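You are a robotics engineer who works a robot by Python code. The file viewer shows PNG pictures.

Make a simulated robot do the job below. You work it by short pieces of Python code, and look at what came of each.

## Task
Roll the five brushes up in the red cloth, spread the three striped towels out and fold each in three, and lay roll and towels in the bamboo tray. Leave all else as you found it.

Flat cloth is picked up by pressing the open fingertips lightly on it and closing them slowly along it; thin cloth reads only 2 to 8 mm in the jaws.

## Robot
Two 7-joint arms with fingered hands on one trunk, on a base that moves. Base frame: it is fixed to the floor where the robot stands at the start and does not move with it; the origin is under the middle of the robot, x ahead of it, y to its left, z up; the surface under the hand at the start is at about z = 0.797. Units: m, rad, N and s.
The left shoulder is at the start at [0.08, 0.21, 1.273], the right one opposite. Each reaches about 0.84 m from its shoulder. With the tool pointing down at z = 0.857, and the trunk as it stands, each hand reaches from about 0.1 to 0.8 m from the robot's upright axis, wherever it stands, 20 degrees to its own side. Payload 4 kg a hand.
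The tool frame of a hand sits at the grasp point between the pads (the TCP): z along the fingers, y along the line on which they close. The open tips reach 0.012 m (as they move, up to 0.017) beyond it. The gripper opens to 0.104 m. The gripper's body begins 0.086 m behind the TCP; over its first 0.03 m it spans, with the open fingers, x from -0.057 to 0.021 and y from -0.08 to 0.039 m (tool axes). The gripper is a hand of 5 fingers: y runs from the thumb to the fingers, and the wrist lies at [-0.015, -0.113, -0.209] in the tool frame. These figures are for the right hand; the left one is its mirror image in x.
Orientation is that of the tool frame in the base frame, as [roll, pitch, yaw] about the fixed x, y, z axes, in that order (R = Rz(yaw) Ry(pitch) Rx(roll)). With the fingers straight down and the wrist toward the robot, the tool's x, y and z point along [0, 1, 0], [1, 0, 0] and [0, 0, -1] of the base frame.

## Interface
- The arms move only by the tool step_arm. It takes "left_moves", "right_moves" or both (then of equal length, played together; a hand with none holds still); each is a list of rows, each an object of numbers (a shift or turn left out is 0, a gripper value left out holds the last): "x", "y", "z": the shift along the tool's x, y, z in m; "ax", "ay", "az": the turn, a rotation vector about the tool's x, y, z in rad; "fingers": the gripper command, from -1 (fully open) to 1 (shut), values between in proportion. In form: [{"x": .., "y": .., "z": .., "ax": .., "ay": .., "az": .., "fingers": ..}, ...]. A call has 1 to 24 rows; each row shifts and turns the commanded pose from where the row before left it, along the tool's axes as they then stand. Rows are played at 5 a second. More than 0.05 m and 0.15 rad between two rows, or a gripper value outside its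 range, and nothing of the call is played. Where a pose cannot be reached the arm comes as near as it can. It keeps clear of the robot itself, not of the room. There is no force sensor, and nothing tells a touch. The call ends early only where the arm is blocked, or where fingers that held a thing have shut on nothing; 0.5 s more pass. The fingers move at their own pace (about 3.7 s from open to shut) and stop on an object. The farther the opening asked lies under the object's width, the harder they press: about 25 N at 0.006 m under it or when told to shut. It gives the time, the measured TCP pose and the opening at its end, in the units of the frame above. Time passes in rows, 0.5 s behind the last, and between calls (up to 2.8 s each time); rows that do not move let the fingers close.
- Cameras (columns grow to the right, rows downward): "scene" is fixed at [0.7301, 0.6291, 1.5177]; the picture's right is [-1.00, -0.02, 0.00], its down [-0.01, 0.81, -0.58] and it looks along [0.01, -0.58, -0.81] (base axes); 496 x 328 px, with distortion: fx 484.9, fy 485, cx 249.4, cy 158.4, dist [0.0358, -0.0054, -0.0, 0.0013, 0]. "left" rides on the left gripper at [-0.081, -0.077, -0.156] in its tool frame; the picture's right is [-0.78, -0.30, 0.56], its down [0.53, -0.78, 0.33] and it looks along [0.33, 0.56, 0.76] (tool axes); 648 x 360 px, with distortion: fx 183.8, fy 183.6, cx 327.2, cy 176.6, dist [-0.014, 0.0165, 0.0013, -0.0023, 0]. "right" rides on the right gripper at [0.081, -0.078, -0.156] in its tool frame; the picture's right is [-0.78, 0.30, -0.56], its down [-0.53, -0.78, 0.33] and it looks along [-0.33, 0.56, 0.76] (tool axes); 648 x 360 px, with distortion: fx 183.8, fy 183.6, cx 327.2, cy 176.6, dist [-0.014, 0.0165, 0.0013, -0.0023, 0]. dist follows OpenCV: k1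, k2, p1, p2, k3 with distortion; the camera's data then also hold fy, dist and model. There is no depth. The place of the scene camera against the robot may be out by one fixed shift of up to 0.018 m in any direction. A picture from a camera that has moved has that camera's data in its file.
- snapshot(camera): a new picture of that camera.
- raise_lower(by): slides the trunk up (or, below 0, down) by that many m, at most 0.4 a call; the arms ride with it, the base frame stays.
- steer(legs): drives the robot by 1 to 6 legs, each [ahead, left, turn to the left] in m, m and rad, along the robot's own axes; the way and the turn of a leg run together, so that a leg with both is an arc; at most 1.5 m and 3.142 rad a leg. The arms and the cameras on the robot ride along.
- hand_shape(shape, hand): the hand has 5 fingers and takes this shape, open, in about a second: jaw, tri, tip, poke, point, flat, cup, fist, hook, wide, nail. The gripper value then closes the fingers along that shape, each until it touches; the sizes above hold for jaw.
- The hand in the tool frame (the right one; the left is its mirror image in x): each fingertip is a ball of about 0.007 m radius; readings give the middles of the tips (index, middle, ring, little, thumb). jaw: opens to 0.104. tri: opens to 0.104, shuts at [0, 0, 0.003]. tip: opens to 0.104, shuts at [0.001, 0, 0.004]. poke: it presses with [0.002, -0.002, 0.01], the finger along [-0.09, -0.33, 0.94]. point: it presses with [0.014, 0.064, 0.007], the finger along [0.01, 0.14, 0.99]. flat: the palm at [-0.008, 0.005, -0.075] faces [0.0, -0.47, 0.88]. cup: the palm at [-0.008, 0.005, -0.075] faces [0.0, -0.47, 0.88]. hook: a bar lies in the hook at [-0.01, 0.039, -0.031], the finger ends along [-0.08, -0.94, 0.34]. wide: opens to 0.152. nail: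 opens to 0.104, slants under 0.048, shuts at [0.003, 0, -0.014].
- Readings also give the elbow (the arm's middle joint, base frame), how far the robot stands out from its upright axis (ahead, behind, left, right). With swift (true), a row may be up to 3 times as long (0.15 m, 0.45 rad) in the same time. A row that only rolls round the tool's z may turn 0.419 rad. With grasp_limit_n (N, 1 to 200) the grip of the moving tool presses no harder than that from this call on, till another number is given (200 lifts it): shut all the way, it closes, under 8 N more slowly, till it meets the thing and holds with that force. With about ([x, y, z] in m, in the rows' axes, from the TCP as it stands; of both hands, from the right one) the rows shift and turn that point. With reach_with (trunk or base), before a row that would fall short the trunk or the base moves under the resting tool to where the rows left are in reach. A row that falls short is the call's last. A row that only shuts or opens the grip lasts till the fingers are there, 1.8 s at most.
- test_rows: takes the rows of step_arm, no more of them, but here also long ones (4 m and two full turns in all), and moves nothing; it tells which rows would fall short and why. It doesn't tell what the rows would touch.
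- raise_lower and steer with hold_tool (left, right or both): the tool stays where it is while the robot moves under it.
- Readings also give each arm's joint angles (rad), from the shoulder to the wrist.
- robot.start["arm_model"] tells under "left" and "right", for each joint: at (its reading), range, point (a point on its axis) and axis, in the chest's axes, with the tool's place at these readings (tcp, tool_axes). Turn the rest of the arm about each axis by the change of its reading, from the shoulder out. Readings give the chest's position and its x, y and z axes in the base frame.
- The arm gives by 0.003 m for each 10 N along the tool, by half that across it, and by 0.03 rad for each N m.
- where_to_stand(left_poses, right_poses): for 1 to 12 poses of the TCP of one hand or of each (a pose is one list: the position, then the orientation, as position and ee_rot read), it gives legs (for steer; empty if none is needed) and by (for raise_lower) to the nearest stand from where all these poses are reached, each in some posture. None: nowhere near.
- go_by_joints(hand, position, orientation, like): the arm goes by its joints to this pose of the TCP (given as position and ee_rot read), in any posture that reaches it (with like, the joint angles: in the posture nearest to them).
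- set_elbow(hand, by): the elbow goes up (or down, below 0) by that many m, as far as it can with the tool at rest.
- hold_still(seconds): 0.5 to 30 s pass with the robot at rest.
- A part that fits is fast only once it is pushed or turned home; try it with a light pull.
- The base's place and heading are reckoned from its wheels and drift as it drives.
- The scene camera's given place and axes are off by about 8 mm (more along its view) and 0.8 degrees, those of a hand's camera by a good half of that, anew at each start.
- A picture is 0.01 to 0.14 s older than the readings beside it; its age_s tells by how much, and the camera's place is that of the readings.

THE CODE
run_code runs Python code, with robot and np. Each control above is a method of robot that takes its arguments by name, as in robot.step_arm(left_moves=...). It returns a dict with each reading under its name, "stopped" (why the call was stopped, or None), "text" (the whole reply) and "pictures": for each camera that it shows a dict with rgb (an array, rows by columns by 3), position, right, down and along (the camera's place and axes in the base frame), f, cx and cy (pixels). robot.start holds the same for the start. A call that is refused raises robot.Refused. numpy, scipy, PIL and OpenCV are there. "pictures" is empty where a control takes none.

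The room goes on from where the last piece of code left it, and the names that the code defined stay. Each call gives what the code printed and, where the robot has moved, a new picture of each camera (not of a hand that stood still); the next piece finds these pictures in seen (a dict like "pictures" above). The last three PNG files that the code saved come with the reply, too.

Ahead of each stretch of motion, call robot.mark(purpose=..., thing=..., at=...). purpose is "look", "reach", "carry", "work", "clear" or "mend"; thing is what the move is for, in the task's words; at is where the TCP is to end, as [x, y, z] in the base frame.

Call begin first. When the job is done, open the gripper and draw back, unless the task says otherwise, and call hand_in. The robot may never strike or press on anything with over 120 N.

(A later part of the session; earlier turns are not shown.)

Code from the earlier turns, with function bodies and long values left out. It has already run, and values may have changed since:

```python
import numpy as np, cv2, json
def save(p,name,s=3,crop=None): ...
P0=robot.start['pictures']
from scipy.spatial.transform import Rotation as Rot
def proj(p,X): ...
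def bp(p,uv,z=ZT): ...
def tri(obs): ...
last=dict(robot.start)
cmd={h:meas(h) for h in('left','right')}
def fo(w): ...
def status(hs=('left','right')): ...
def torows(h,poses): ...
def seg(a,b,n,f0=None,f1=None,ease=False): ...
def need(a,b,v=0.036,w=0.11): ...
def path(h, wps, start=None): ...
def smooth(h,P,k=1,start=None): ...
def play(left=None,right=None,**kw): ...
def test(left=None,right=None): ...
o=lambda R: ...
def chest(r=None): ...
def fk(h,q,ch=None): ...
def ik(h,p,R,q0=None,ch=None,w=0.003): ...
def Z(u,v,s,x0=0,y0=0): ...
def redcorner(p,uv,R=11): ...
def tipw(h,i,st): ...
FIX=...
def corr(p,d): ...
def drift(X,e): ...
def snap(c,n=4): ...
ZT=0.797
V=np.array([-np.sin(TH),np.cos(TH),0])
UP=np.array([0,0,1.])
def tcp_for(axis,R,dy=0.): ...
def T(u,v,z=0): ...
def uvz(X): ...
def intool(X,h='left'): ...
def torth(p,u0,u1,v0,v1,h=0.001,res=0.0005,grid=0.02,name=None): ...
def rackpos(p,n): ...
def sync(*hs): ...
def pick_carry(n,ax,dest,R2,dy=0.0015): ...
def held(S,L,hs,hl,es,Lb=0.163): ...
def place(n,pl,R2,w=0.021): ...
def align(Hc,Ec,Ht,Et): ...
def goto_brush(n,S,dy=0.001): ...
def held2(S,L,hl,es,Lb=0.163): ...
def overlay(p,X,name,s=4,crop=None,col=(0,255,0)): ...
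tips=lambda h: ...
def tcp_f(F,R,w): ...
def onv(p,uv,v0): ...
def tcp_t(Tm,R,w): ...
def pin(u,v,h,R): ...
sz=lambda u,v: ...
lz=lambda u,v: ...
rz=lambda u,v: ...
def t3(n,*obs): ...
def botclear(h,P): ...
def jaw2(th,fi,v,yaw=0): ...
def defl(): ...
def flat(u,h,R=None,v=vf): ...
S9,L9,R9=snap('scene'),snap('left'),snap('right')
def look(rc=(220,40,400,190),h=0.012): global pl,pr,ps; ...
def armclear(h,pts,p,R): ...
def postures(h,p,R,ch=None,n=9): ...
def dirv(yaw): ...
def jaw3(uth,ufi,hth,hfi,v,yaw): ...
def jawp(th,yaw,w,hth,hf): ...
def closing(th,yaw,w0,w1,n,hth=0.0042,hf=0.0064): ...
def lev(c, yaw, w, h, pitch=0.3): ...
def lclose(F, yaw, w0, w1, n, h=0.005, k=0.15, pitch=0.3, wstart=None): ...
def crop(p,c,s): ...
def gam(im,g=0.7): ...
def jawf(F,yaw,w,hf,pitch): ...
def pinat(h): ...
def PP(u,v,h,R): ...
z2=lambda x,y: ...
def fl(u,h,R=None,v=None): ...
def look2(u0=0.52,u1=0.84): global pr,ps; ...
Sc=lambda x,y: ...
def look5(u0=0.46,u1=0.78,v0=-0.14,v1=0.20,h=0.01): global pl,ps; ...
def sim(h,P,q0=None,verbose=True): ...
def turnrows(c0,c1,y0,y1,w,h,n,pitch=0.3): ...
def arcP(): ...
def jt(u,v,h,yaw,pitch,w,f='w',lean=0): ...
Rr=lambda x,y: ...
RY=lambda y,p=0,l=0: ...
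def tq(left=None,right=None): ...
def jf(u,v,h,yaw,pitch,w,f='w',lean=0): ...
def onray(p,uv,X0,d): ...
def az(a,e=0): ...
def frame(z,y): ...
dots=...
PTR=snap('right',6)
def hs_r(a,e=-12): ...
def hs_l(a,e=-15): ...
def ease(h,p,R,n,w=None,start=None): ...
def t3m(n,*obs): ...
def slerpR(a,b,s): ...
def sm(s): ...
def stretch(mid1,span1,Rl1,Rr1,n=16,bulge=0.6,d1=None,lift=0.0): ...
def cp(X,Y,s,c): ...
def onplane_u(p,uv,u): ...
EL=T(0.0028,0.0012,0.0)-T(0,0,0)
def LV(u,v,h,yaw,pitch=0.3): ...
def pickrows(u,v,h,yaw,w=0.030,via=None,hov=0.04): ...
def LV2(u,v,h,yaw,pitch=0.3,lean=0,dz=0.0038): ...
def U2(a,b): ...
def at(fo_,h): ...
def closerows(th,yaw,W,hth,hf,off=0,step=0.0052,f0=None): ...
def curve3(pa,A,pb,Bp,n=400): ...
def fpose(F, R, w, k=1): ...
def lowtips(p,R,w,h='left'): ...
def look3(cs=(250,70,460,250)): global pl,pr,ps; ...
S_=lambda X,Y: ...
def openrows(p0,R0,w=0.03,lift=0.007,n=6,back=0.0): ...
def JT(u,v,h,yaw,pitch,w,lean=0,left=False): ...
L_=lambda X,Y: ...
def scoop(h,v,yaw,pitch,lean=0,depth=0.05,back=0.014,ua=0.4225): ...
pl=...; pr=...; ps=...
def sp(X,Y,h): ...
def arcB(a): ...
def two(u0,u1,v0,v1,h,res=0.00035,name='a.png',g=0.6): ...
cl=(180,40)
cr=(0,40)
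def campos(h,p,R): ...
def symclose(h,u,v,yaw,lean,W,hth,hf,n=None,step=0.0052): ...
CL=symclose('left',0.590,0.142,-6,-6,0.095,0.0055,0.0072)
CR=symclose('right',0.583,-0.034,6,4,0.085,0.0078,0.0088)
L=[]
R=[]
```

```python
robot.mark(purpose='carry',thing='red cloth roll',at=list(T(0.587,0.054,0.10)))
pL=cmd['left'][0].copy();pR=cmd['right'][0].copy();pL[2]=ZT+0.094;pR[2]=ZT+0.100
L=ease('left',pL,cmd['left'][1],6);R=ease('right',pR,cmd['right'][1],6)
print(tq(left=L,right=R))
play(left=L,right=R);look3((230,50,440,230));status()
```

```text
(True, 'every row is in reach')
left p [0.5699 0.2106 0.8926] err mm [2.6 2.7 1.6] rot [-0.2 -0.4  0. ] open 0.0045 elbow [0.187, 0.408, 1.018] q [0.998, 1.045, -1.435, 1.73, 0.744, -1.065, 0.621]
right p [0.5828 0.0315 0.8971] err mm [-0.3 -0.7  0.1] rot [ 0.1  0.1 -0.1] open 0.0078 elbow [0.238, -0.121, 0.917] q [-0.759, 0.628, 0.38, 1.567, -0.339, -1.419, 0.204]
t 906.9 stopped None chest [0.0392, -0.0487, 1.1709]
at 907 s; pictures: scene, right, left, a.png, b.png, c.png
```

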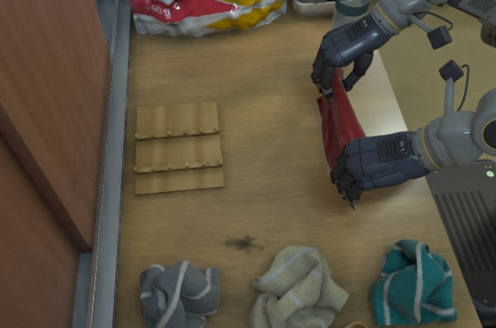

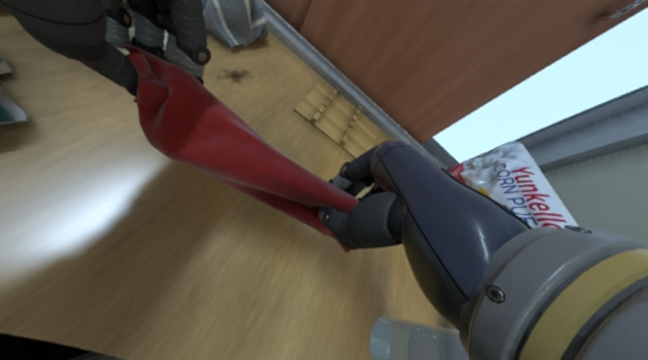

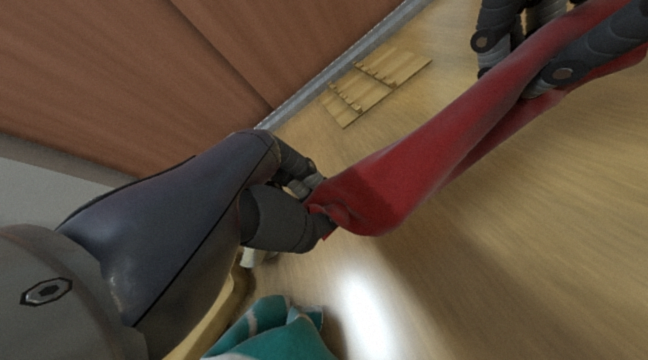

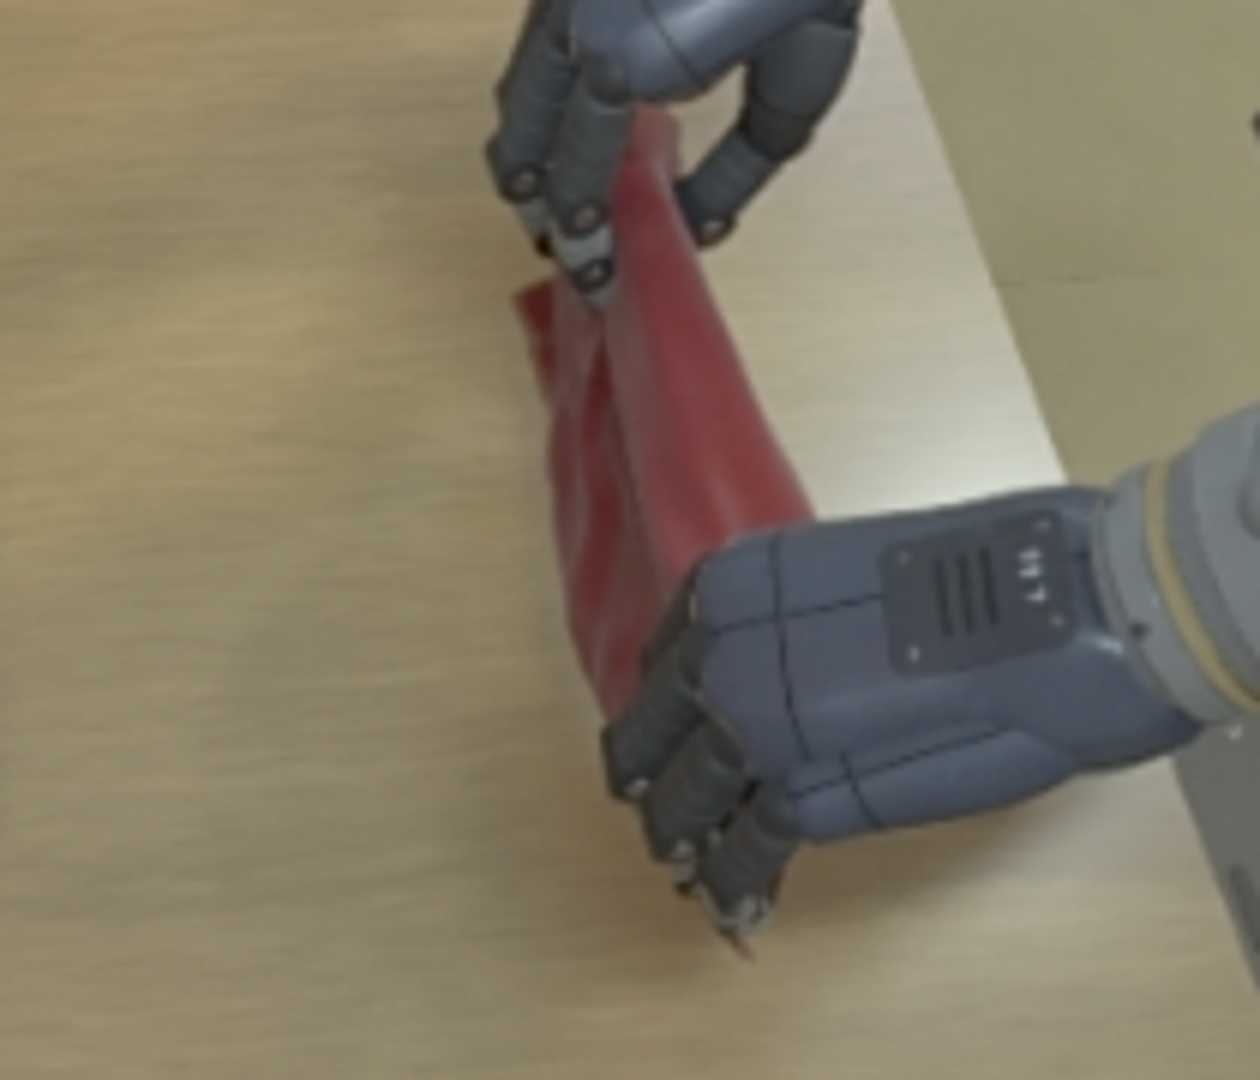

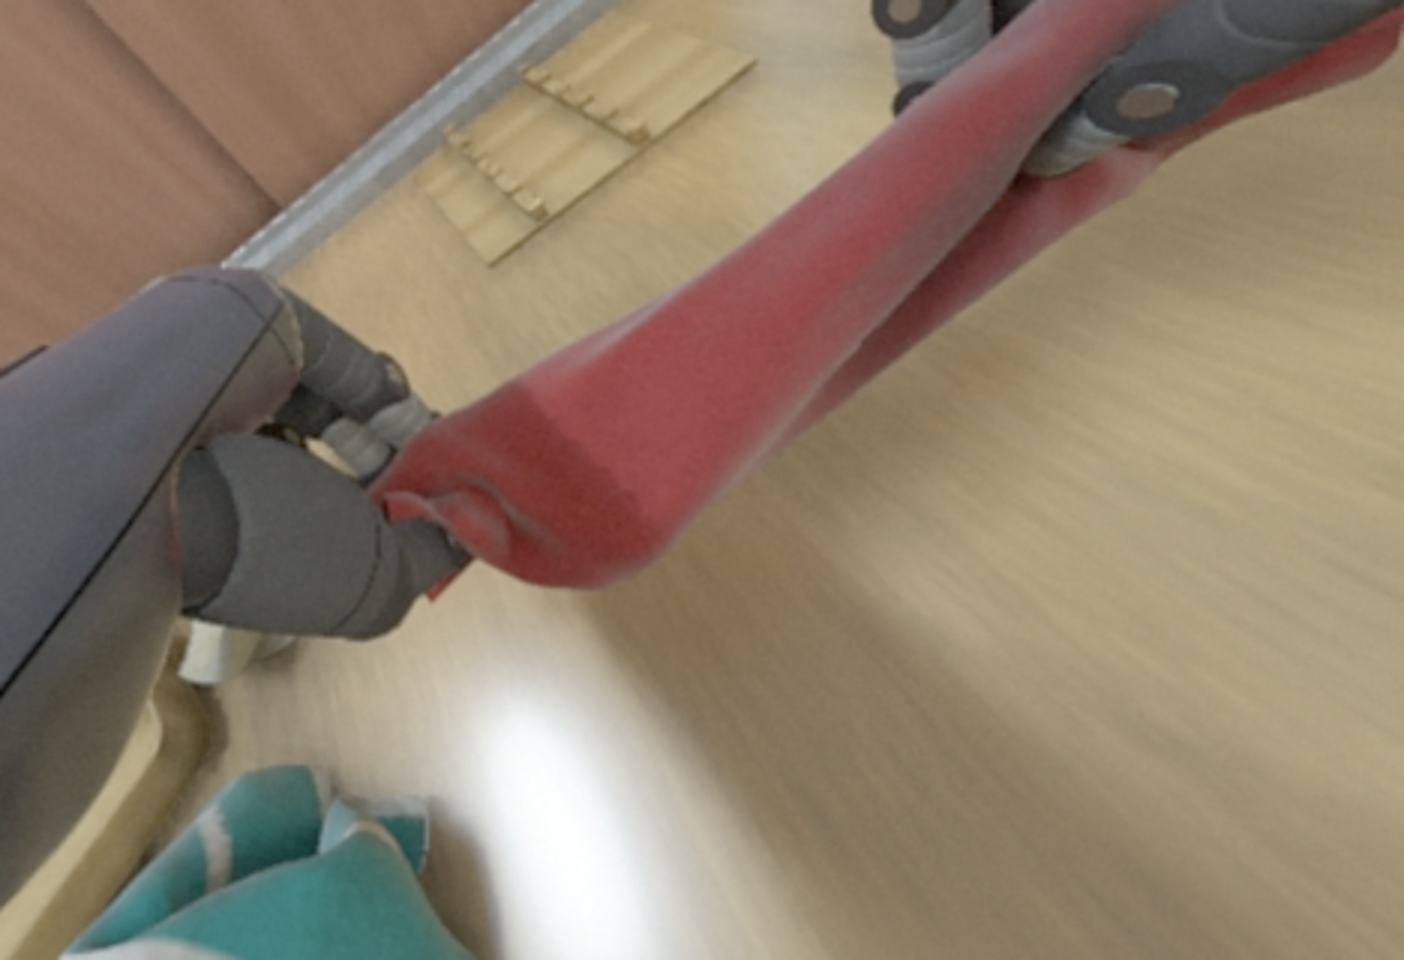

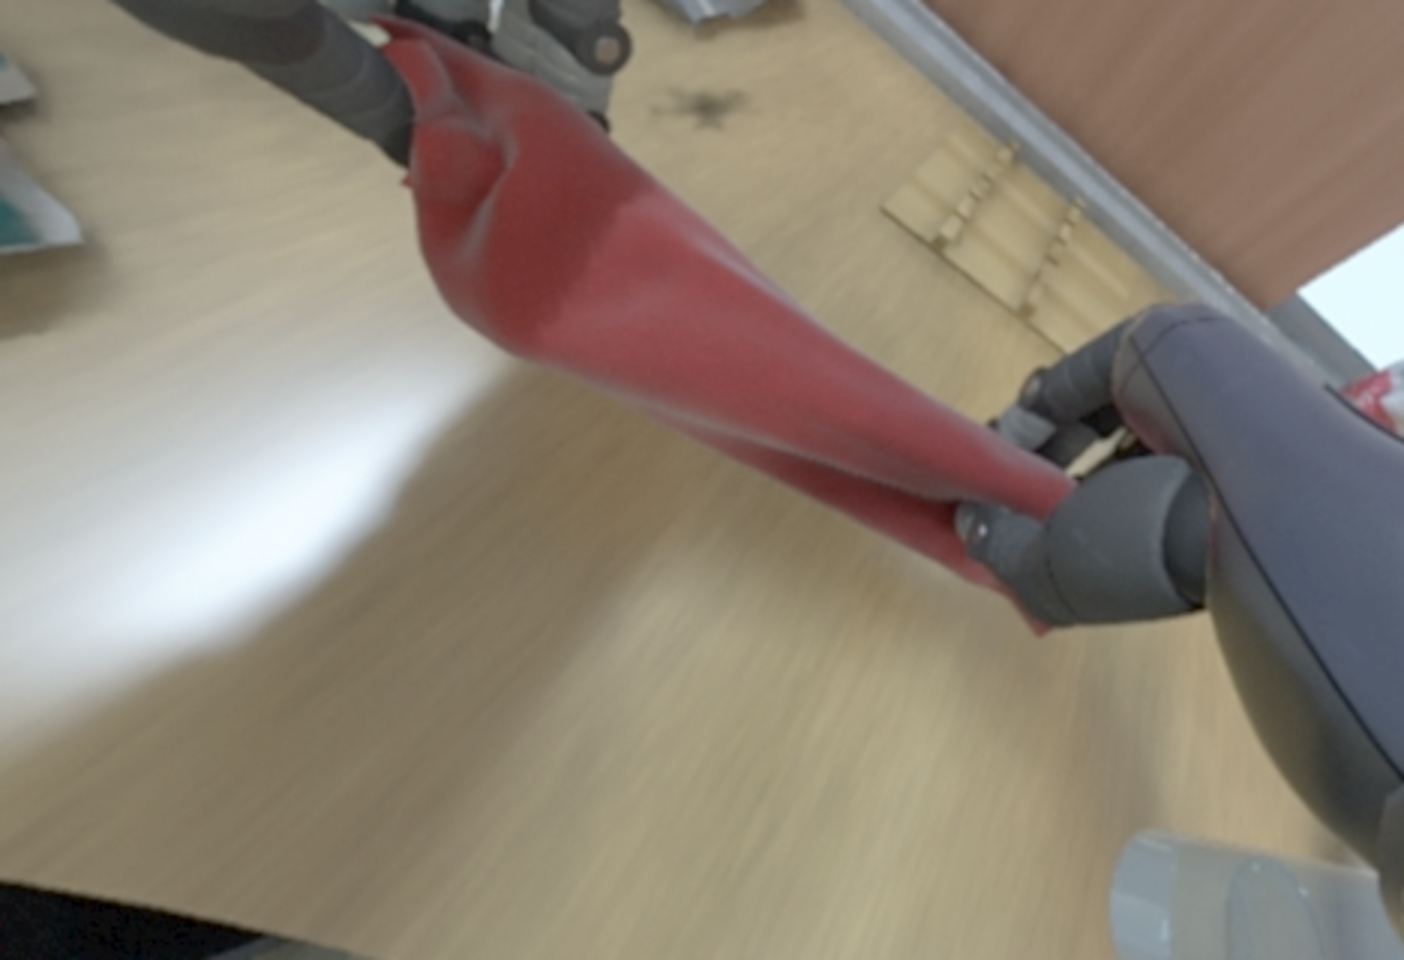

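```python
c=(230,50)
t3m('tail left corner',(ps,cp(750,958,6,c)),(pl,cp(432,598,3,cl)),(pr,cp(403,182,3,cr)))
for X,Y in [(515,297),(548,420),(552,520),(570,630),(605,720)]:
    print([ (h,uvz(bp(ps,cp(X,Y,6,c),ZT+h)).round(3)[:2]) for h in (0.03,0.045,0.06,0.075)])
print('silhouette low',curve3(pl,[cp(*x,3,cl) for x in [(600,587),(670,545),(790,440),(900,355),(1000,280),(1100,210)]],pr,[cp(*x,3,cr) for x in [(440,290),(480,335),(540,365),(640,405),(760,465),(880,530),(985,585),(1040,632)]]))
save(gam(PTR['rgb'],0.7),'a.png',2)
im=torth(PTR,0.40,0.95,0.25,0.85,0.038,res=0.0006,grid=0.05,name='b.png')
```

```text
tail left corner [0.587 0.174 0.057] [2.  0.9 1.1]
[(0.03, array([ 0.602, -0.085])), (0.045, array([ 0.606, -0.072])), (0.06, array([ 0.61 , -0.058])), (0.075, array([ 0.615, -0.045]))]
[(0.03, array([ 0.601, -0.034])), (0.045, array([ 0.605, -0.021])), (0.06, array([ 0.609, -0.009])), (0.075, array([0.613, 0.003]))]
[(0.03, array([0.606, 0.005])), (0.045, array([0.611, 0.017])), (0.06, array([0.615, 0.028])), (0.075, array([0.619, 0.039]))]
[(0.03, array([0.609, 0.046])), (0.045, array([0.613, 0.057])), (0.06, array([0.617, 0.067])), (0.075, array([0.621, 0.078]))]
[(0.03, array([0.605, 0.078])), (0.045, array([0.609, 0.088])), (0.06, array([0.613, 0.098])), (0.075, array([0.617, 0.108]))]
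silhouette low [[ 0.55   0.117  0.083  0.   ]
 [ 0.535  0.096  0.128  0.   ]
 [ 0.556  0.056  0.087  0.   ]
 [ 0.559  0.023  0.088  0.   ]
 [ 0.566 -0.01   0.078  0.   ]
 [ 0.566 -0.032  0.084  0.   ]]
at 907 s; pictures: a.png, b.png
```

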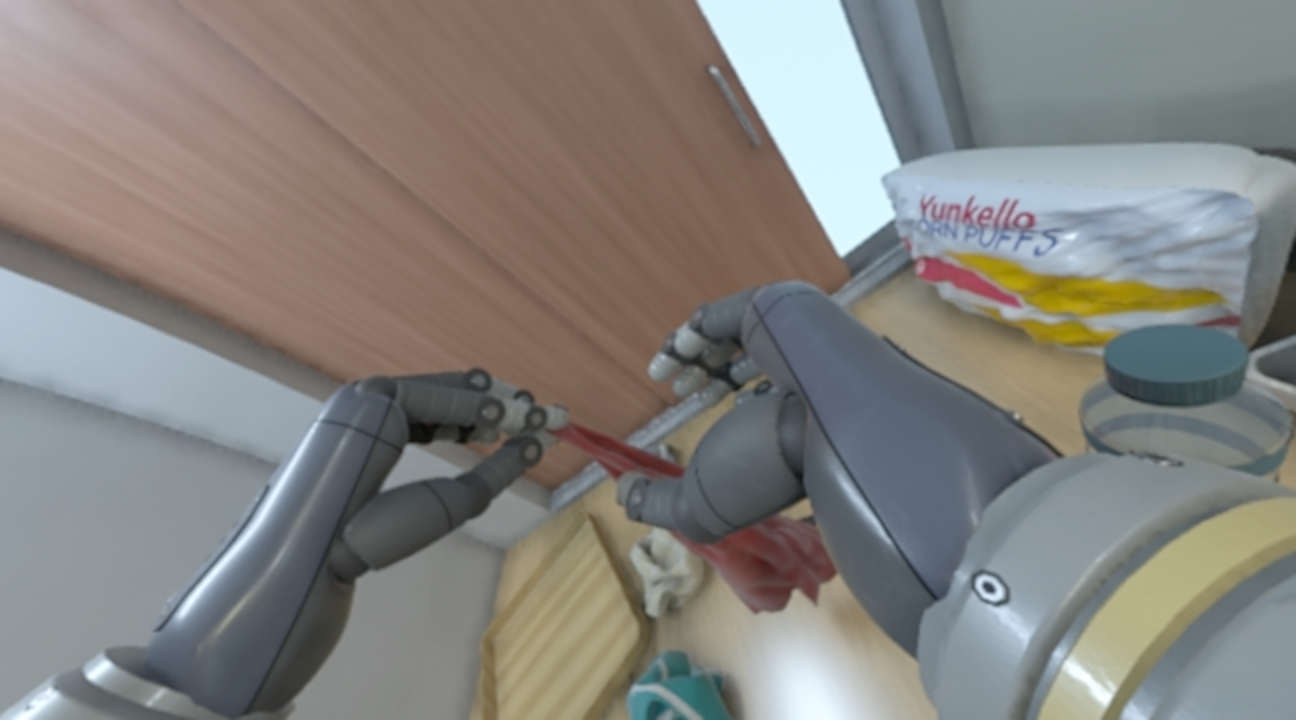

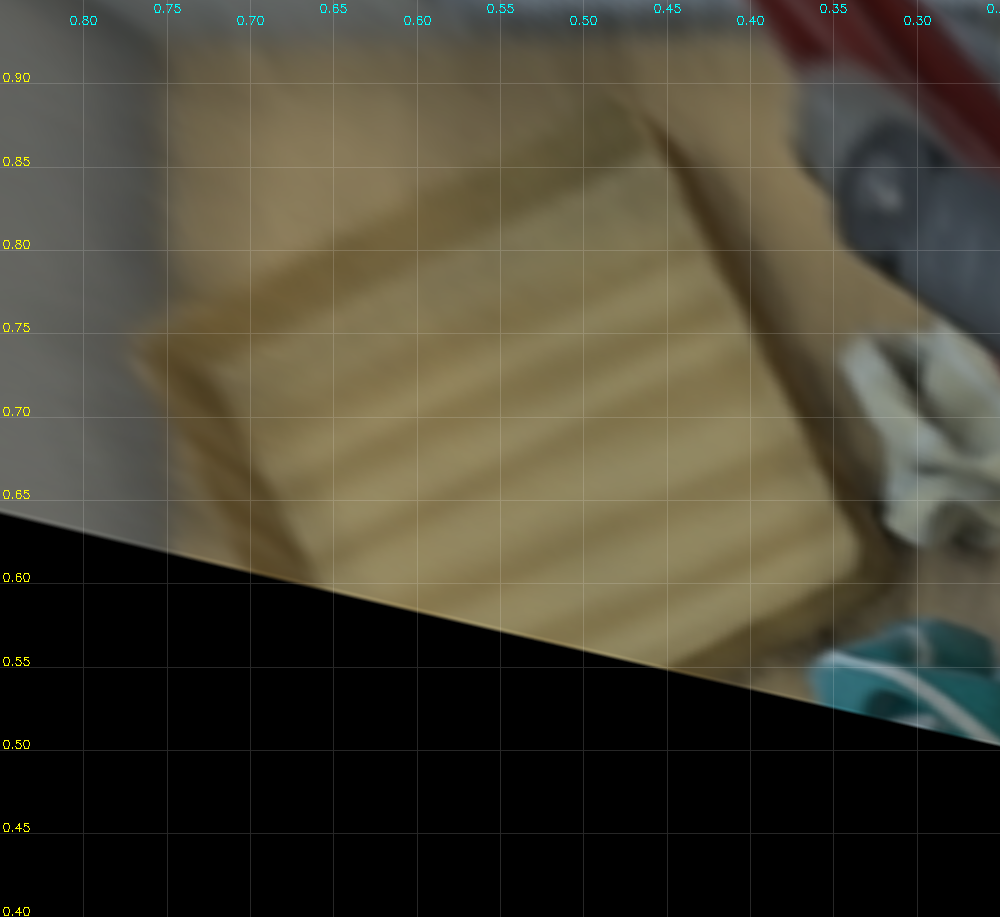

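```python
TC=np.array([0.67,0.557]);TY=27.5
tn=np.array([np.cos(np.radians(TY)),np.sin(np.radians(TY))]);tt=np.array([-tn[1],tn[0]])
def TR(n,t,h): x=TC+tn*n+tt*t;return T(x[0],x[1],h)
def CH(x,y,hd,z=1.171): return (np.array([x,y,z]),Rot.from_euler('z',hd,degrees=True).as_matrix())
QL0=np.array([0.63,1.08,-1.3,0.98,1.2,-0.78,-0.1]);QR0=np.array([-0.52,0.8,0.41,0.97,-0.3,-0.99,0.23])
def reach2(ch,n,t0,pitch,span=0.176,h=0.025,dy=0):
    out=[]
    for hnd,s,q0,yw,ln in(('left',1,QL0,-6,-6),('right',-1,QR0,6,4)):
        q,e,er,pts=ik(hnd,TR(n,t0+s*span/2,h),RY(TY+yw+dy,pitch,ln),q0,ch)
        out.append((round(e*1000),round(q[3],2),round(pts[3][2]-ZT,2)))
    return out
for (x,y) in [(0.038,-0.048),(-0.03,0.04),(-0.077,0.139),(0.12,-0.105)]:
  for z in (1.171,1.10):
    d=TR(0,0,0)[:2]-np.array([x,y]);hd=np.degrees(np.arctan2(d[1],d[0]))
    print((x,y,z),round(hd),round(np.linalg.norm(d),3))
    for n in (-0.09,0.0,0.09):
        print('   n',n,[ (pt,reach2(CH(x,y,hd-3,z),n,0,pt)) for pt in (0,20,40)])
```

```text
(0.038, -0.048, 1.171) 50 0.882
   n -0.09 [(0, [(42, np.float64(0.06), np.float64(0.29)), (18, np.float64(0.06), np.float64(0.28))]), (20, [(12, np.float64(0.06), np.float64(0.26)), (0, np.float64(0.4), np.float64(0.2))]), (40, [(4, np.float64(0.06), np.float64(0.22)), (0, np.float64(0.48), np.float64(0.16))])]
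   n 0.0 [(0, [(109, np.float64(0.06), np.float64(0.29)), (79, np.float64(0.06), np.float64(0.28))]), (20, [(83, np.float64(0.06), np.float64(0.27)), (51, np.float64(0.06), np.float64(0.25))]), (40, [(75, np.float64(0.06), np.float64(0.27)), (42, np.float64(0.06), np.float64(0.23))])]
   n 0.09 [(0, [(181, np.float64(0.06), np.float64(0.29)), (146, np.float64(0.06), np.float64(0.28))]), (20, [(160, np.float64(0.06), np.float64(0.27)), (123, np.float64(0.06), np.float64(0.26))]), (40, [(153, np.float64(0.06), np.float64(0.24)), (115, np.float64(0.06), np.float64(0.25))])]
(0.038, -0.048, 1.1) 50 0.882
   n -0.09 [(0, [(32, np.float64(0.06), np.float64(0.25)), (8, np.float64(0.06), np.float64(0.24))]), (20, [(0, np.float64(0.19), np.float64(0.21)), (0, np.float64(0.61), np.float64(0.14))]), (40, [(0, np.float64(0.46), np.float64(0.13)), (0, np.float64(0.74), np.float64(0.09))])]
   n 0.0 [(0, [(96, np.float64(0.06), np.float64(0.25)), (67, np.float64(0.06), np.float64(0.24))]), (20, [(66, np.float64(0.06), np.float64(0.22)), (33, np.float64(0.06), np.float64(0.21))]), (40, [(53, np.float64(0.06), np.float64(0.19)), (17, np.float64(0.06), np.float64(0.18))])]
   n 0.09 [(0, [(167, np.float64(0.06), np.float64(0.25)), (132, np.float64(0.06), np.float64(0.23))]), (20, [(143, np.float64(0.06), np.float64(0.23)), (105, np.float64(0.06), np.float64(0.21))]), (40, [(131, np.float64(0.06), np.float64(0.2)), (92, np.float64(0.06), np.float64(0.19))])]
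(-0.03, 0.04, 1.171) 43 0.865
   n -0.09 [(0, [(15, np.float64(0.06), np.float64(0.29)), (8, np.float64(0.06), np.float64(0.28))]), (20, [(0, np.float64(0.48), np.float64(0.24)), (0, np.float64(0.57), np.float64(0.18))]), (40, [(0, np.float64(0.58), np.float64(0.22)), (0, np.float64(0.65), np.float64(0.14))])]
   n 0.0 [(0, [(82, np.float64(0.06), np.float64(0.29)), (73, np.float64(0.06), np.float64(0.28))]), (20, [(53, np.float64(0.06), np.float64(0.26)), (42, np.float64(0.06), np.float64(0.25))]), (40, [(43, np.float64(0.06), np.float64(0.26)), (32, np.float64(0.06), np.float64(0.23))])]
   n 0.09 [(0, [(155, np.float64(0.06), np.float64(0.29)), (143, np.float64(0.06), np.float64(0.28))]), (20, [(132, np.float64(0.06), np.float64(0.27)), (120, np.float64(0.06), np.float64(0.26))]), (40, [(123, np.float64(0.06), np.float64(0.27)), (111, np.float64(0.06), np.float64(0.24))])]
(-0.03, 0.04, 1.1) 43 0.865
   n -0.09 [(0, [(6, np.float64(0.06), np.float64(0.25)), (0, np.float64(0.13), np.float64(0.23))]), (20, [(0, np.float64(0.67), np.float64(0.19)), (0, np.float64(0.74), np.float64(0.12))]), (40, [(0, np.float64(0.82), np.float64(0.12)), (0, np.float64(0.88), np.float64(0.08))])]
   n 0.0 [(0, [(70, np.float64(0.06), np.float64(0.25)), (61, np.float64(0.06), np.float64(0.24))]), (20, [(36, np.float64(0.06), np.float64(0.23)), (25, np.float64(0.06), np.float64(0.21))]), (40, [(19, np.float64(0.06), np.float64(0.22)), (6, np.float64(0.06), np.float64(0.18))])]
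   n 0.09 [(0, [(141, np.float64(0.06), np.float64(0.25)), (130, np.float64(0.06), np.float64(0.23))]), (20, [(114, np.float64(0.06), np.float64(0.23)), (101, np.float64(0.06), np.float64(0.21))]), (40, [(101, np.float64(0.06), np.float64(0.23)), (87, np.float64(0.06), np.float64(0.2))])]
(-0.077, 0.139, 1.171) 36 0.838
   n -0.09 [(0, [(0, np.float64(0.44), np.float64(0.28)), (0, np.float64(0.22), np.float64(0.26))]), (20, [(0, np.float64(0.84), np.float64(0.2)), (0, np.float64(0.73), np.float64(0.16))]), (40, [(0, np.float64(0.89), np.float64(0.12)), (0, np.float64(0.8), np.float64(0.13))])]
   n 0.0 [(0, [(50, np.float64(0.06), np.float64(0.29)), (62, np.float64(0.06), np.float64(0.28))]), (20, [(16, np.float64(0.06), np.float64(0.27)), (29, np.float64(0.06), np.float64(0.25))]), (40, [(5, np.float64(0.06), np.float64(0.24)), (18, np.float64(0.06), np.float64(0.22))])]
   n 0.09 [(0, [(121, np.float64(0.06), np.float64(0.29)), (133, np.float64(0.06), np.float64(0.28))]), (20, [(95, np.float64(0.06), np.float64(0.27)), (108, np.float64(0.06), np.float64(0.26))]), (40, [(85, np.float64(0.06), np.float64(0.26)), (99, np.float64(0.06), np.float64(0.24))])]
(-0.077, 0.139, 1.1) 36 0.838
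   n -0.09 [(0, [(0, np.float64(0.58), np.float64(0.23)), (0, np.float64(0.41), np.float64(0.19))]), (20, [(0, np.float64(0.98), np.float64(0.15)), (0, np.float64(0.88), np.float64(0.11))]), (40, [(0, np.float64(1.09), np.float64(0.06)), (0, np.float64(1.0), np.float64(0.06))])]
   n 0.0 [(0, [(39, np.float64(0.06), np.float64(0.25)), (51, np.float64(0.06), np.float64(0.24))]), (20, [(0, np.float64(0.11), np.float64(0.23)), (12, np.float64(0.06), np.float64(0.21))]), (40, [(0, np.float64(0.45), np.float64(0.14)), (0, np.float64(0.27), np.float64(0.15))])]
   n 0.09 [(0, [(108, np.float64(0.06), np.float64(0.25)), (120, np.float64(0.06), np.float64(0.23))]), (20, [(77, np.float64(0.06), np.float64(0.23)), (90, np.float64(0.06), np.float64(0.21))]), (40, [(61, np.float64(0.06), np.float64(0.22)), (75, np.float64(0.06), np.float64(0.19))])]
(0.12, -0.105, 1.171) 57 0.879
   n -0.09 [(0, [(54, np.float64(0.06), np.float64(0.29)), (16, np.float64(0.06), np.float64(0.28))]), (20, [(28, np.float64(0.06), np.float64(0.26)), (0, np.float64(0.36), np.float64(0.21))]), (40, [(23, np.float64(0.06), np.float64(0.22)), (0, np.float64(0.4), np.float64(0.17))])]
   n 0.0 [(0, [(118, np.float64(0.06), np.float64(0.29)), (71, np.float64(0.06), np.float64(0.28))]), (20, [(95, np.float64(0.06), np.float64(0.27)), (45, np.float64(0.06), np.float64(0.25))]), (40, [(88, np.float64(0.06), np.float64(0.23)), (38, np.float64(0.06), np.float64(0.23))])]
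   n 0.09 [(0, [(188, np.float64(0.06), np.float64(0.29)), (133, np.float64(0.06), np.float64(0.28))]), (20, [(169, np.float64(0.06), np.float64(0.27)), (110, np.float64(0.06), np.float64(0.26))]), (40, [(162, np.float64(0.06), np.float64(0.24)), (103, np.float64(0.06), np.float64(0.24))])]
(0.12, -0.105, 1.1) 57 0.879
   n -0.09 [(0, [(44, np.float64(0.06), np.float64(0.25)), (6, np.float64(0.06), np.float64(0.24))]), (20, [(14, np.float64(0.06), np.float64(0.22)), (0, np.float64(0.58), np.float64(0.14))]), (40, [(1, np.float64(0.06), np.float64(0.18)), (0, np.float64(0.69), np.float64(0.09))])]
   n 0.0 [(0, [(106, np.float64(0.06), np.float64(0.25)), (59, np.float64(0.06), np.float64(0.24))]), (20, [(79, np.float64(0.06), np.float64(0.22)), (28, np.float64(0.06), np.float64(0.21))]), (40, [(67, np.float64(0.06), np.float64(0.19)), (14, np.float64(0.06), np.float64(0.18))])]
   n 0.09 [(0, [(174, np.float64(0.06), np.float64(0.25)), (119, np.float64(0.06), np.float64(0.23))]), (20, [(151, np.float64(0.06), np.float64(0.23)), (92, np.float64(0.06), np.float64(0.21))]), (40, [(141, np.float64(0.06), np.float64(0.2)), (80, np.float64(0.06), np.float64(0.19))])]
at 907 s; pictures: none, as the robot has not moved
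```

```python
cands=[]
def scan(name,o,d=0):
    if isinstance(o,dict):
        if 'rgb' in o and 'position' in o: cands.append((name,o))
        elif d<2:
            for k,v in list(o.items()): scan(name+'.'+str(k),v,d+1)
    elif isinstance(o,(list,tuple)) and d<2 and len(o)<30:
        for i,v in enumerate(o): scan(name+'[%d]'%i,v,d+1)
for k,v in list(globals().items()):
    if not k.startswith('_') and k!='cands': scan(k,v)
scan('start',robot.start)
seenpos=set()
for nme,p in cands:
    key=tuple(np.round(p['position'],3))
    if key in seenpos: continue
    seenpos.add(key)
    try:
        uv=proj(p,np.array([[0.32,0.26,0.15],[0.04,0.51,0.3],[0.1,0.3,0.0]]))
    except Exception as e: continue
    H,W=p['rgb'].shape[:2];ok=[(np.isfinite(x).all() and 0<x[0]<W and 0<x[1]<H) for x in uv]
    if any(ok): print(nme,np.round(p['position'],2),ok,np.round(uv).tolist())
```

```text
seen.right [0.48 0.08 1.05] [np.True_, np.False_, np.False_] [[85.0, 309.0], [-6437.0, 2508.0], [-82.0, 429.0]]
P0.right [0.41 0.02 1.1 ] [np.True_, np.False_, np.False_] [[87.0, 261.0], [-3812.0, 1482.0], [-15.0, 347.0]]
P0.left [0.32 0.2  1.2 ] [np.True_, np.False_, np.True_] [[446.0, 261.0], [426.0, 375.0], [472.0, 315.0]]
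L1 [0.48 0.03 1.1 ] [np.True_, np.False_, np.False_] [[428.0, 321.0], [402.0, 504.0], [460.0, 387.0]]
FIX[9][1] [ 0.27 -0.38  1.03] [np.True_, np.True_, np.True_] [[155.0, 168.0], [27.0, 65.0], [68.0, 176.0]]
L6 [ 0.53 -0.02  0.98] [np.True_, np.False_, np.False_] [[402.0, 327.0], [357.0, 528.0], [430.0, 390.0]]
L7 [ 0.52 -0.01  1.03] [np.True_, np.False_, np.False_] [[408.0, 325.0], [375.0, 523.0], [437.0, 386.0]]
R9 [ 0.22 -0.28  1.07] [np.True_, np.True_, np.True_] [[177.0, 169.0], [50.0, 77.0], [102.0, 179.0]]
pr [0.48 0.08 1.05] [np.True_, np.False_, np.False_] [[88.0, 306.0], [-5668.0, 2223.0], [-71.0, 421.0]]
p0 [0.32 0.21 1.19] [np.True_, np.False_, np.True_] [[448.0, 262.0], [429.0, 381.0], [475.0, 317.0]]
p1 [0.42 0.02 1.1 ] [np.True_, np.False_, np.False_] [[90.0, 259.0], [-3395.0, 1339.0], [-8.0, 343.0]]
at 907 s; pictures: none, as the robot has not moved
```

```python
save(gam(R9['rgb'],0.6),'a.png',4,(0,0,340,300));save(gam(FIX[9][1]['rgb'],0.6),'b.png',4,(0,0,340,300));save(gam(P0['left']['rgb'],0.6),'c.png',3,(200,100,648,360))
print(R9['position'],FIX[9][1]['position'])
```

```text
[ 0.2193 -0.279   1.0654] [ 0.2721 -0.3764  1.0252]
at 907 s; pictures: a.png, b.png, c.png
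```

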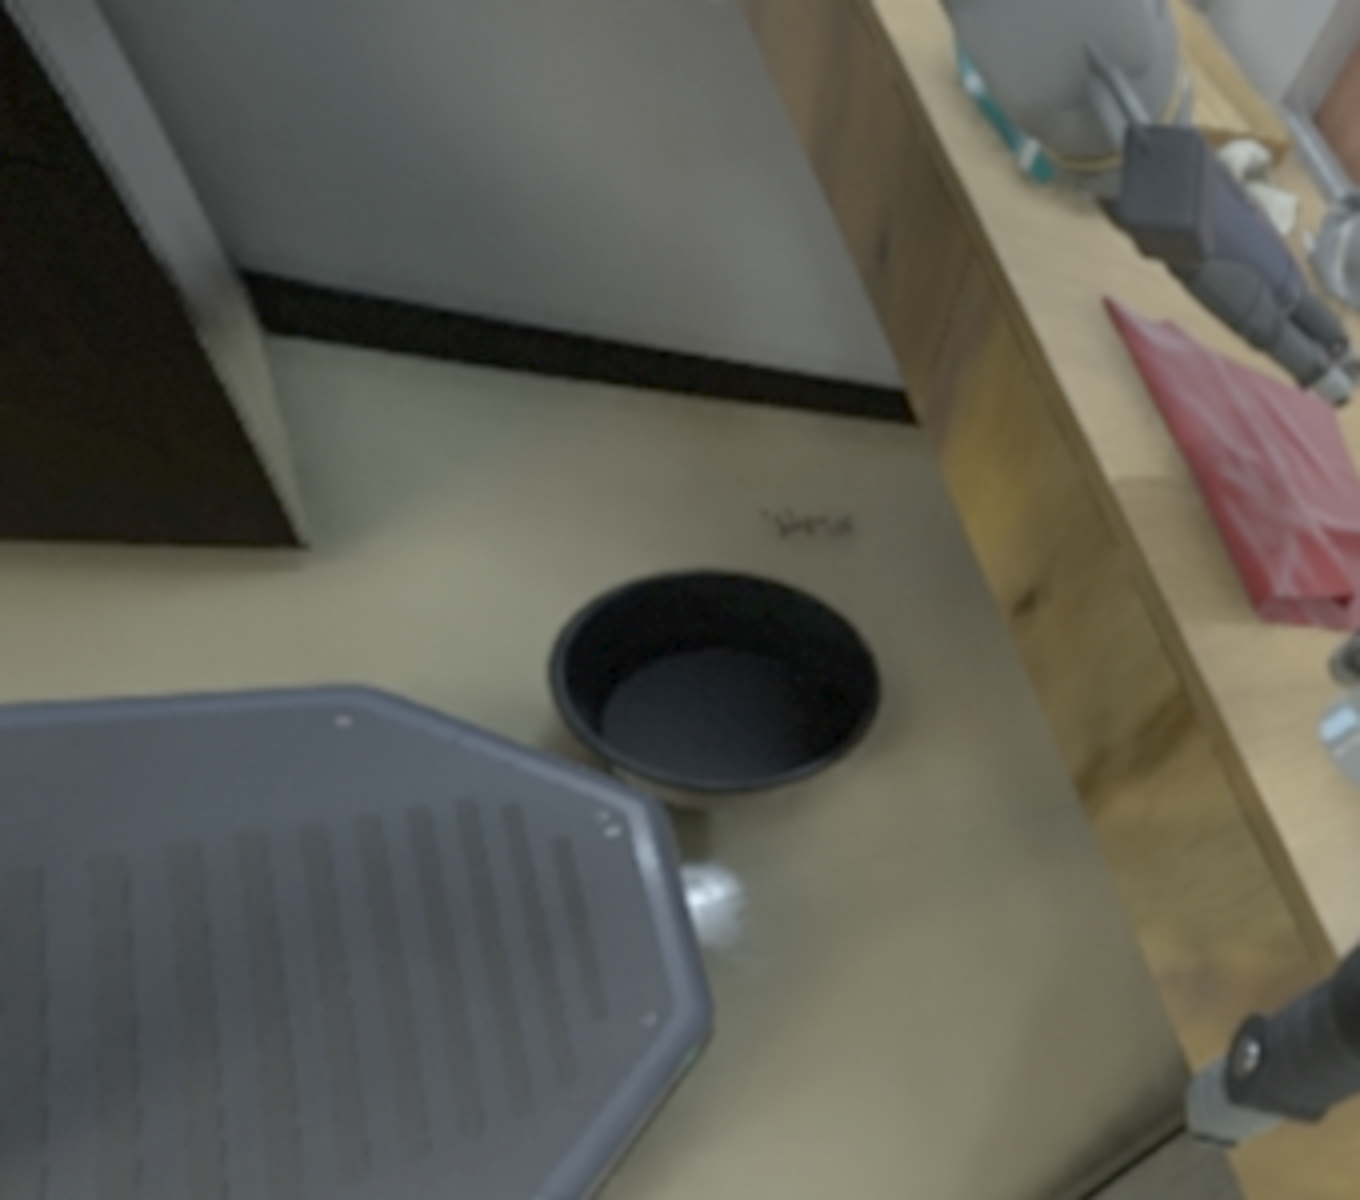

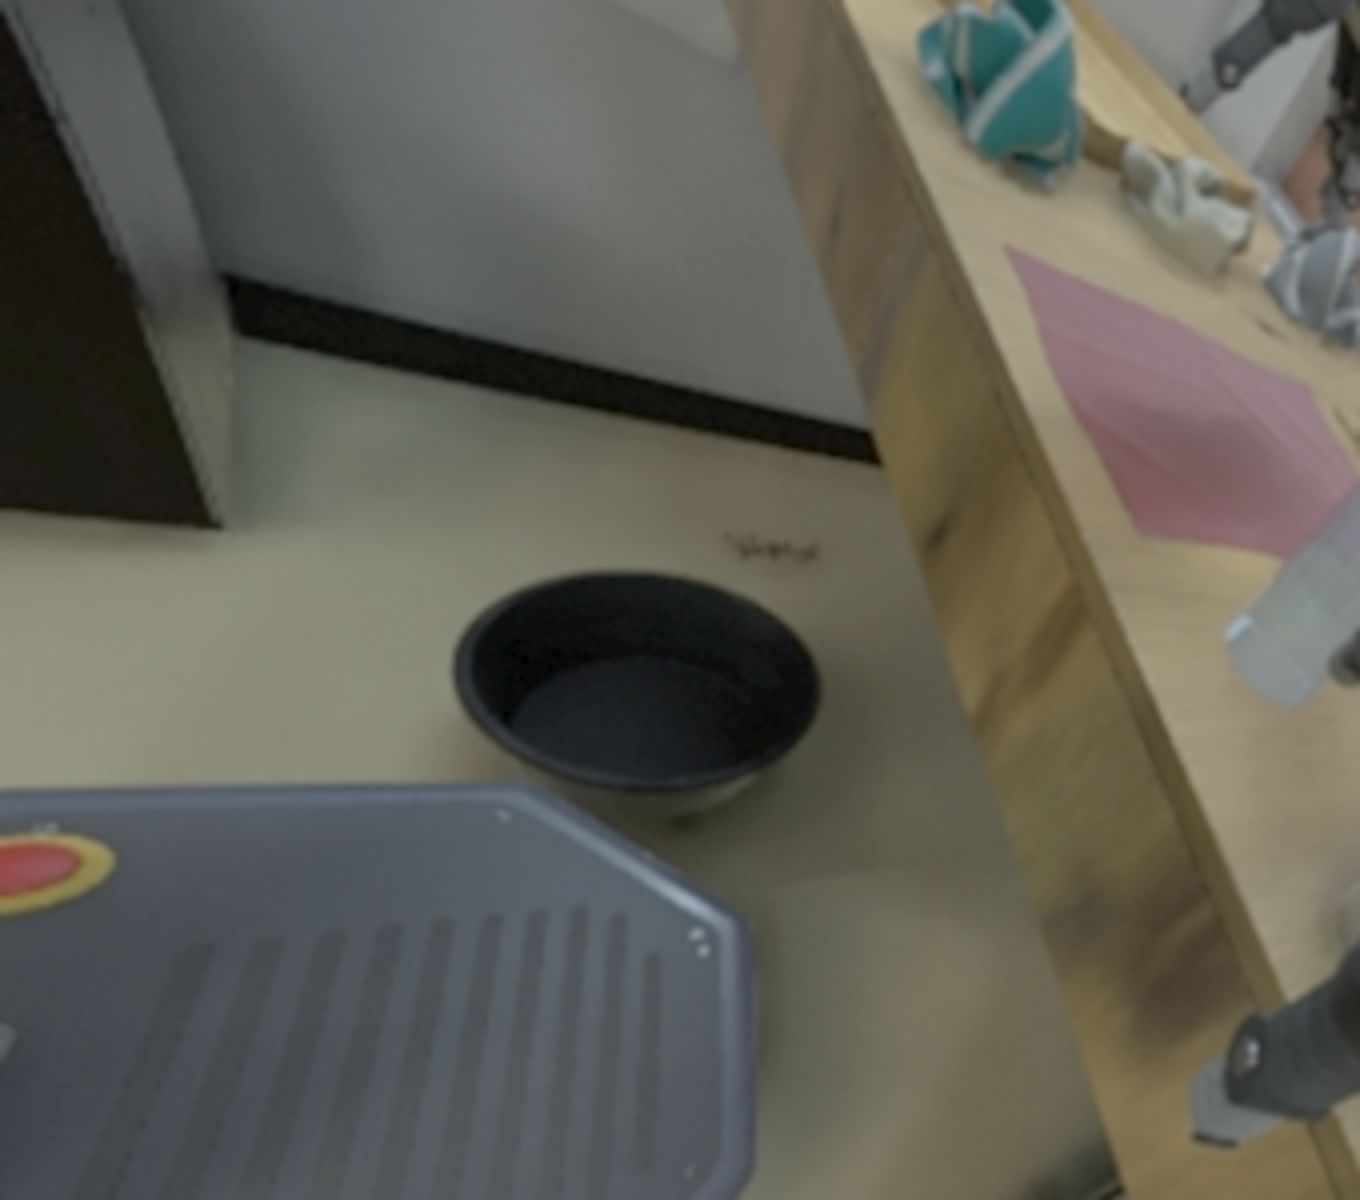

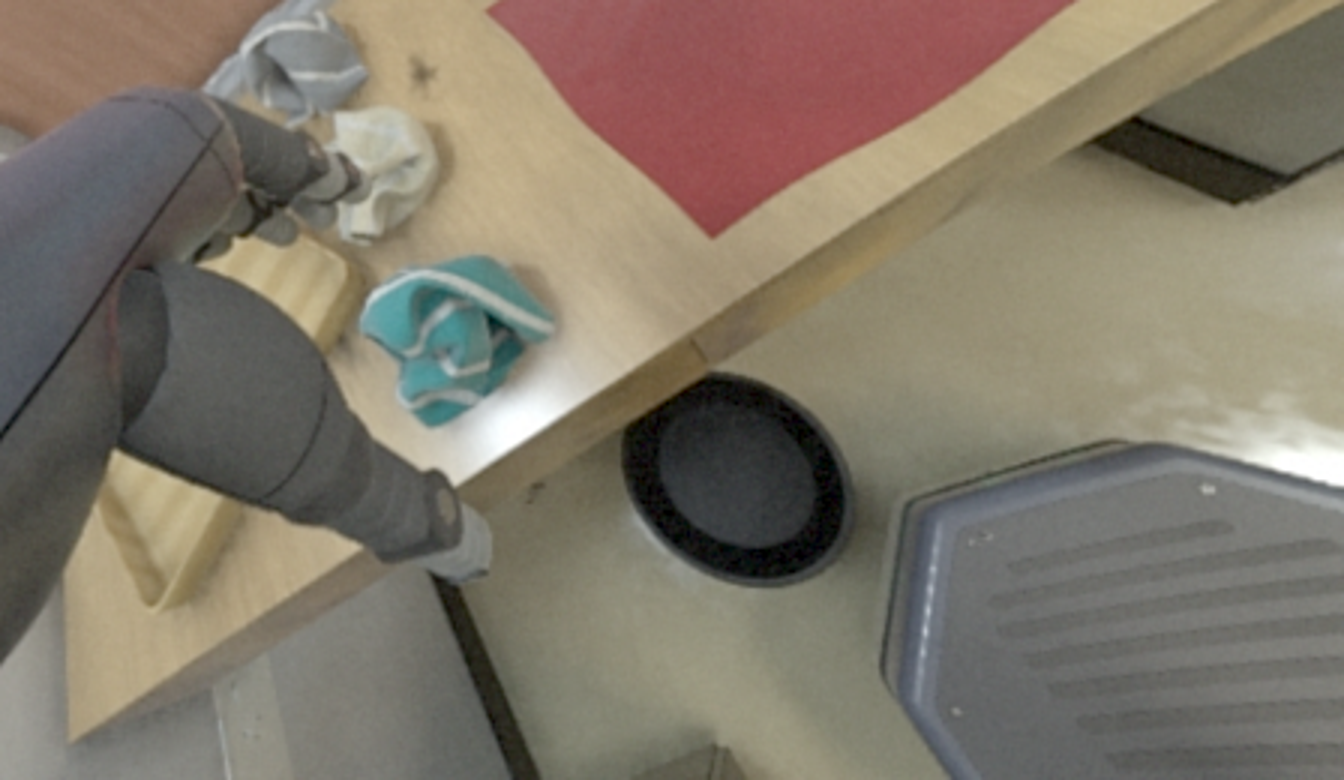

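```python
A=R9;B=FIX[9][1];C=P0['left']
def t3b(n,*obs):
    X,e=tri(list(obs));print(n,X.round(3),np.round(np.array(e)*1000,1));return X
for nm,a,b in [('cab corner',(305,546),(218,526)),('cab front left',(0,540),None),('cab side/wall',(268,335),(235,338)),('skirt right',(915,424),(880,463))]:
    print(nm,bp(A,cp(*a,4,(0,0)),0).round(3),None if b is None else bp(B,cp(*b,4,(0,0)),0).round(3))
print(bp(B,cp(0,510,4,(0,0)),0).round(3))
# bucket rim
rimA=[(548,680),(590,603),(700,569),(820,598),(881,690),(830,765),(725,792),(610,762)]
rimB=[(453,668),(500,600),(620,570),(750,600),(821,690),(770,765),(650,791),(520,755)]
rimC=[(622,465),(650,410),(730,372),(810,410),(855,500),(830,562),(760,587),(660,540)]
def circ(P):
    M=np.c_[2*P[:,0],2*P[:,1],np.ones(len(P))];s=np.linalg.lstsq(M,(P[:,:2]**2).sum(1),rcond=None)[0];return s[:2].round(3),np.sqrt(s[2]+s[0]**2+s[1]**2).round(3)
for z in (0.06,0.10,0.14,0.18,0.22):
    print(z,[circ(np.array([bp(p,cp(*x,s,c0),z) for x in r])) for p,r,s,c0 in((A,rimA,4,(0,0)),(B,rimB,4,(0,0)),(C,rimC,3,(200,100)))])
for z in (0.2,0.25,0.3,0.35,0.4):
    print(z,[bp(C,cp(*x,3,(200,100)),z).round(3)[:2] for x in [(1344,487),(1160,446),(912,510),(895,680),(950,775)]])
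print('cab top?',[bp(C,cp(718,745,3,(200,100)),z).round(3) for z in (0,0.3,0.5,0.7,0.9)])
```

```text
cab corner [0.035 0.51  0.   ] [0.043 0.518 0.   ]
cab front left [-0.098  0.489  0.   ] None
cab side/wall [0.007 0.802 0.   ] [0.016 0.807 0.   ]
skirt right [0.676 0.896 0.   ] [0.667 0.909 0.   ]
[-0.044  0.5    0.   ]
0.06 [(array([0.357, 0.317]), np.float64(0.161)), (array([0.363, 0.329]), np.float64(0.162)), (array([0.339, 0.271]), np.float64(0.159))]
0.1 [(array([0.351, 0.293]), np.float64(0.154)), (array([0.359, 0.3  ]), np.float64(0.155)), (array([0.339, 0.269]), np.float64(0.153))]
0.14 [(array([0.346, 0.27 ]), np.float64(0.148)), (array([0.355, 0.271]), np.float64(0.149)), (array([0.338, 0.266]), np.float64(0.148))]
0.18 [(array([0.341, 0.246]), np.float64(0.142)), (array([0.352, 0.241]), np.float64(0.142)), (array([0.337, 0.264]), np.float64(0.142))]
0.22 [(array([0.335, 0.222]), np.float64(0.135)), (array([0.348, 0.212]), np.float64(0.135)), (array([0.336, 0.261]), np.float64(0.137))]
0.2 [array([ 0.175, -0.186]), array([ 0.23 , -0.122]), array([0.234, 0.102]), array([0.094, 0.231]), array([0.019, 0.24 ])]
0.25 [array([ 0.182, -0.167]), array([ 0.234, -0.106]), array([0.238, 0.107]), array([0.105, 0.229]), array([0.034, 0.238])]
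0.3 [array([ 0.189, -0.147]), array([ 0.239, -0.089]), array([0.242, 0.112]), array([0.116, 0.228]), array([0.049, 0.236])]
0.35 [array([ 0.196, -0.128]), array([ 0.243, -0.073]), array([0.246, 0.117]), array([0.127, 0.226]), array([0.064, 0.234])]
0.4 [array([ 0.203, -0.109]), array([ 0.248, -0.057]), array([0.25 , 0.122]), array([0.139, 0.225]), array([0.079, 0.232])]
cab top? [array([0.021, 0.504, 0.   ]), array([0.095, 0.428, 0.3  ]), array([0.145, 0.378, 0.5  ]), array([0.194, 0.328, 0.7  ]), array([0.244, 0.277, 0.9  ])]
at 907 s; pictures: none, as the robot has not moved
```

```python
pts=np.array([[0.039,0.514,z] for z in np.arange(0,1.6,0.1)])
for nme,p in cands:
    try: uv=proj(p,pts)
    except: continue
    H,W=p['rgb'].shape[:2];ok=[round(z,1) for z,x in zip(pts[:,2],uv) if np.isfinite(x).all() and 0<x[0]<W and 0<x[1]<H]
    if ok: print(nme,np.round(p['position'],2),ok)
dots(R9,pts,'a.png',2);dots(FIX[9][1],pts,'b.png',2)
```

```text
P0.left [0.32 0.2  1.2 ] [np.float64(0.0), np.float64(0.1)]
L0 [0.32 0.2  1.2 ] [np.float64(0.0), np.float64(0.1)]
last.pictures.left [0.32 0.2  1.2 ] [np.float64(0.0), np.float64(0.1)]
FIX[9][1] [ 0.27 -0.38  1.03] [np.float64(0.0), np.float64(0.1), np.float64(0.2), np.float64(0.3), np.float64(0.4)]
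FIX[10][1] [ 0.27 -0.38  1.03] [np.float64(0.0), np.float64(0.1), np.float64(0.2), np.float64(0.3), np.float64(0.4)]
FIX[11][1] [ 0.27 -0.38  1.03] [np.float64(0.0), np.float64(0.1), np.float64(0.2), np.float64(0.3), np.float64(0.4)]
FIX[12][1] [ 0.27 -0.38  1.03] [np.float64(0.0), np.float64(0.1), np.float64(0.2), np.float64(0.3), np.float64(0.4)]
R9 [ 0.22 -0.28  1.07] [np.float64(0.0), np.float64(0.1), np.float64(0.2), np.float64(0.3), np.float64(0.4), np.float64(0.5)]
p0 [0.32 0.21 1.19] [np.float64(0.0), np.float64(0.1)]
start.pictures.left [0.32 0.2  1.2 ] [np.float64(0.0), np.float64(0.1)]
Traceback (most recent call last):
  File "code293", line 7, in <module>
    dots(R9,pts,'a.png',2);dots(FIX[9][1],pts,'b.png',2)
                           ~~~~^^^^^^^^^^^^^^^^^^^^^^^^^
  File "code197", line 10, in dots
    if np.all(np.isfinite(uv)): cv2.circle(im,(int((uv[0]+0.5-c[0])*s),int((uv[1]+0.5-c[1])*s)),5,col,2)
                                ~~~~~~~~~~^^^^^^^^^^^^^^^^^^^^^^^^^^^^^^^^^^^^^^^^^^^^^^^^^^^^^^^^^^^^^^
cv2.error: OpenCV(4.12.0) :-1: error: (-5:Bad argument) in function 'circle'
> Overload resolution failed:
>  - Can't parse 'center'. Sequence item with index 0 has a wrong type
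>  - Can't parse 'center'. Sequence item with index 0 has a wrong type
at 907 s; pictures: a.png
```

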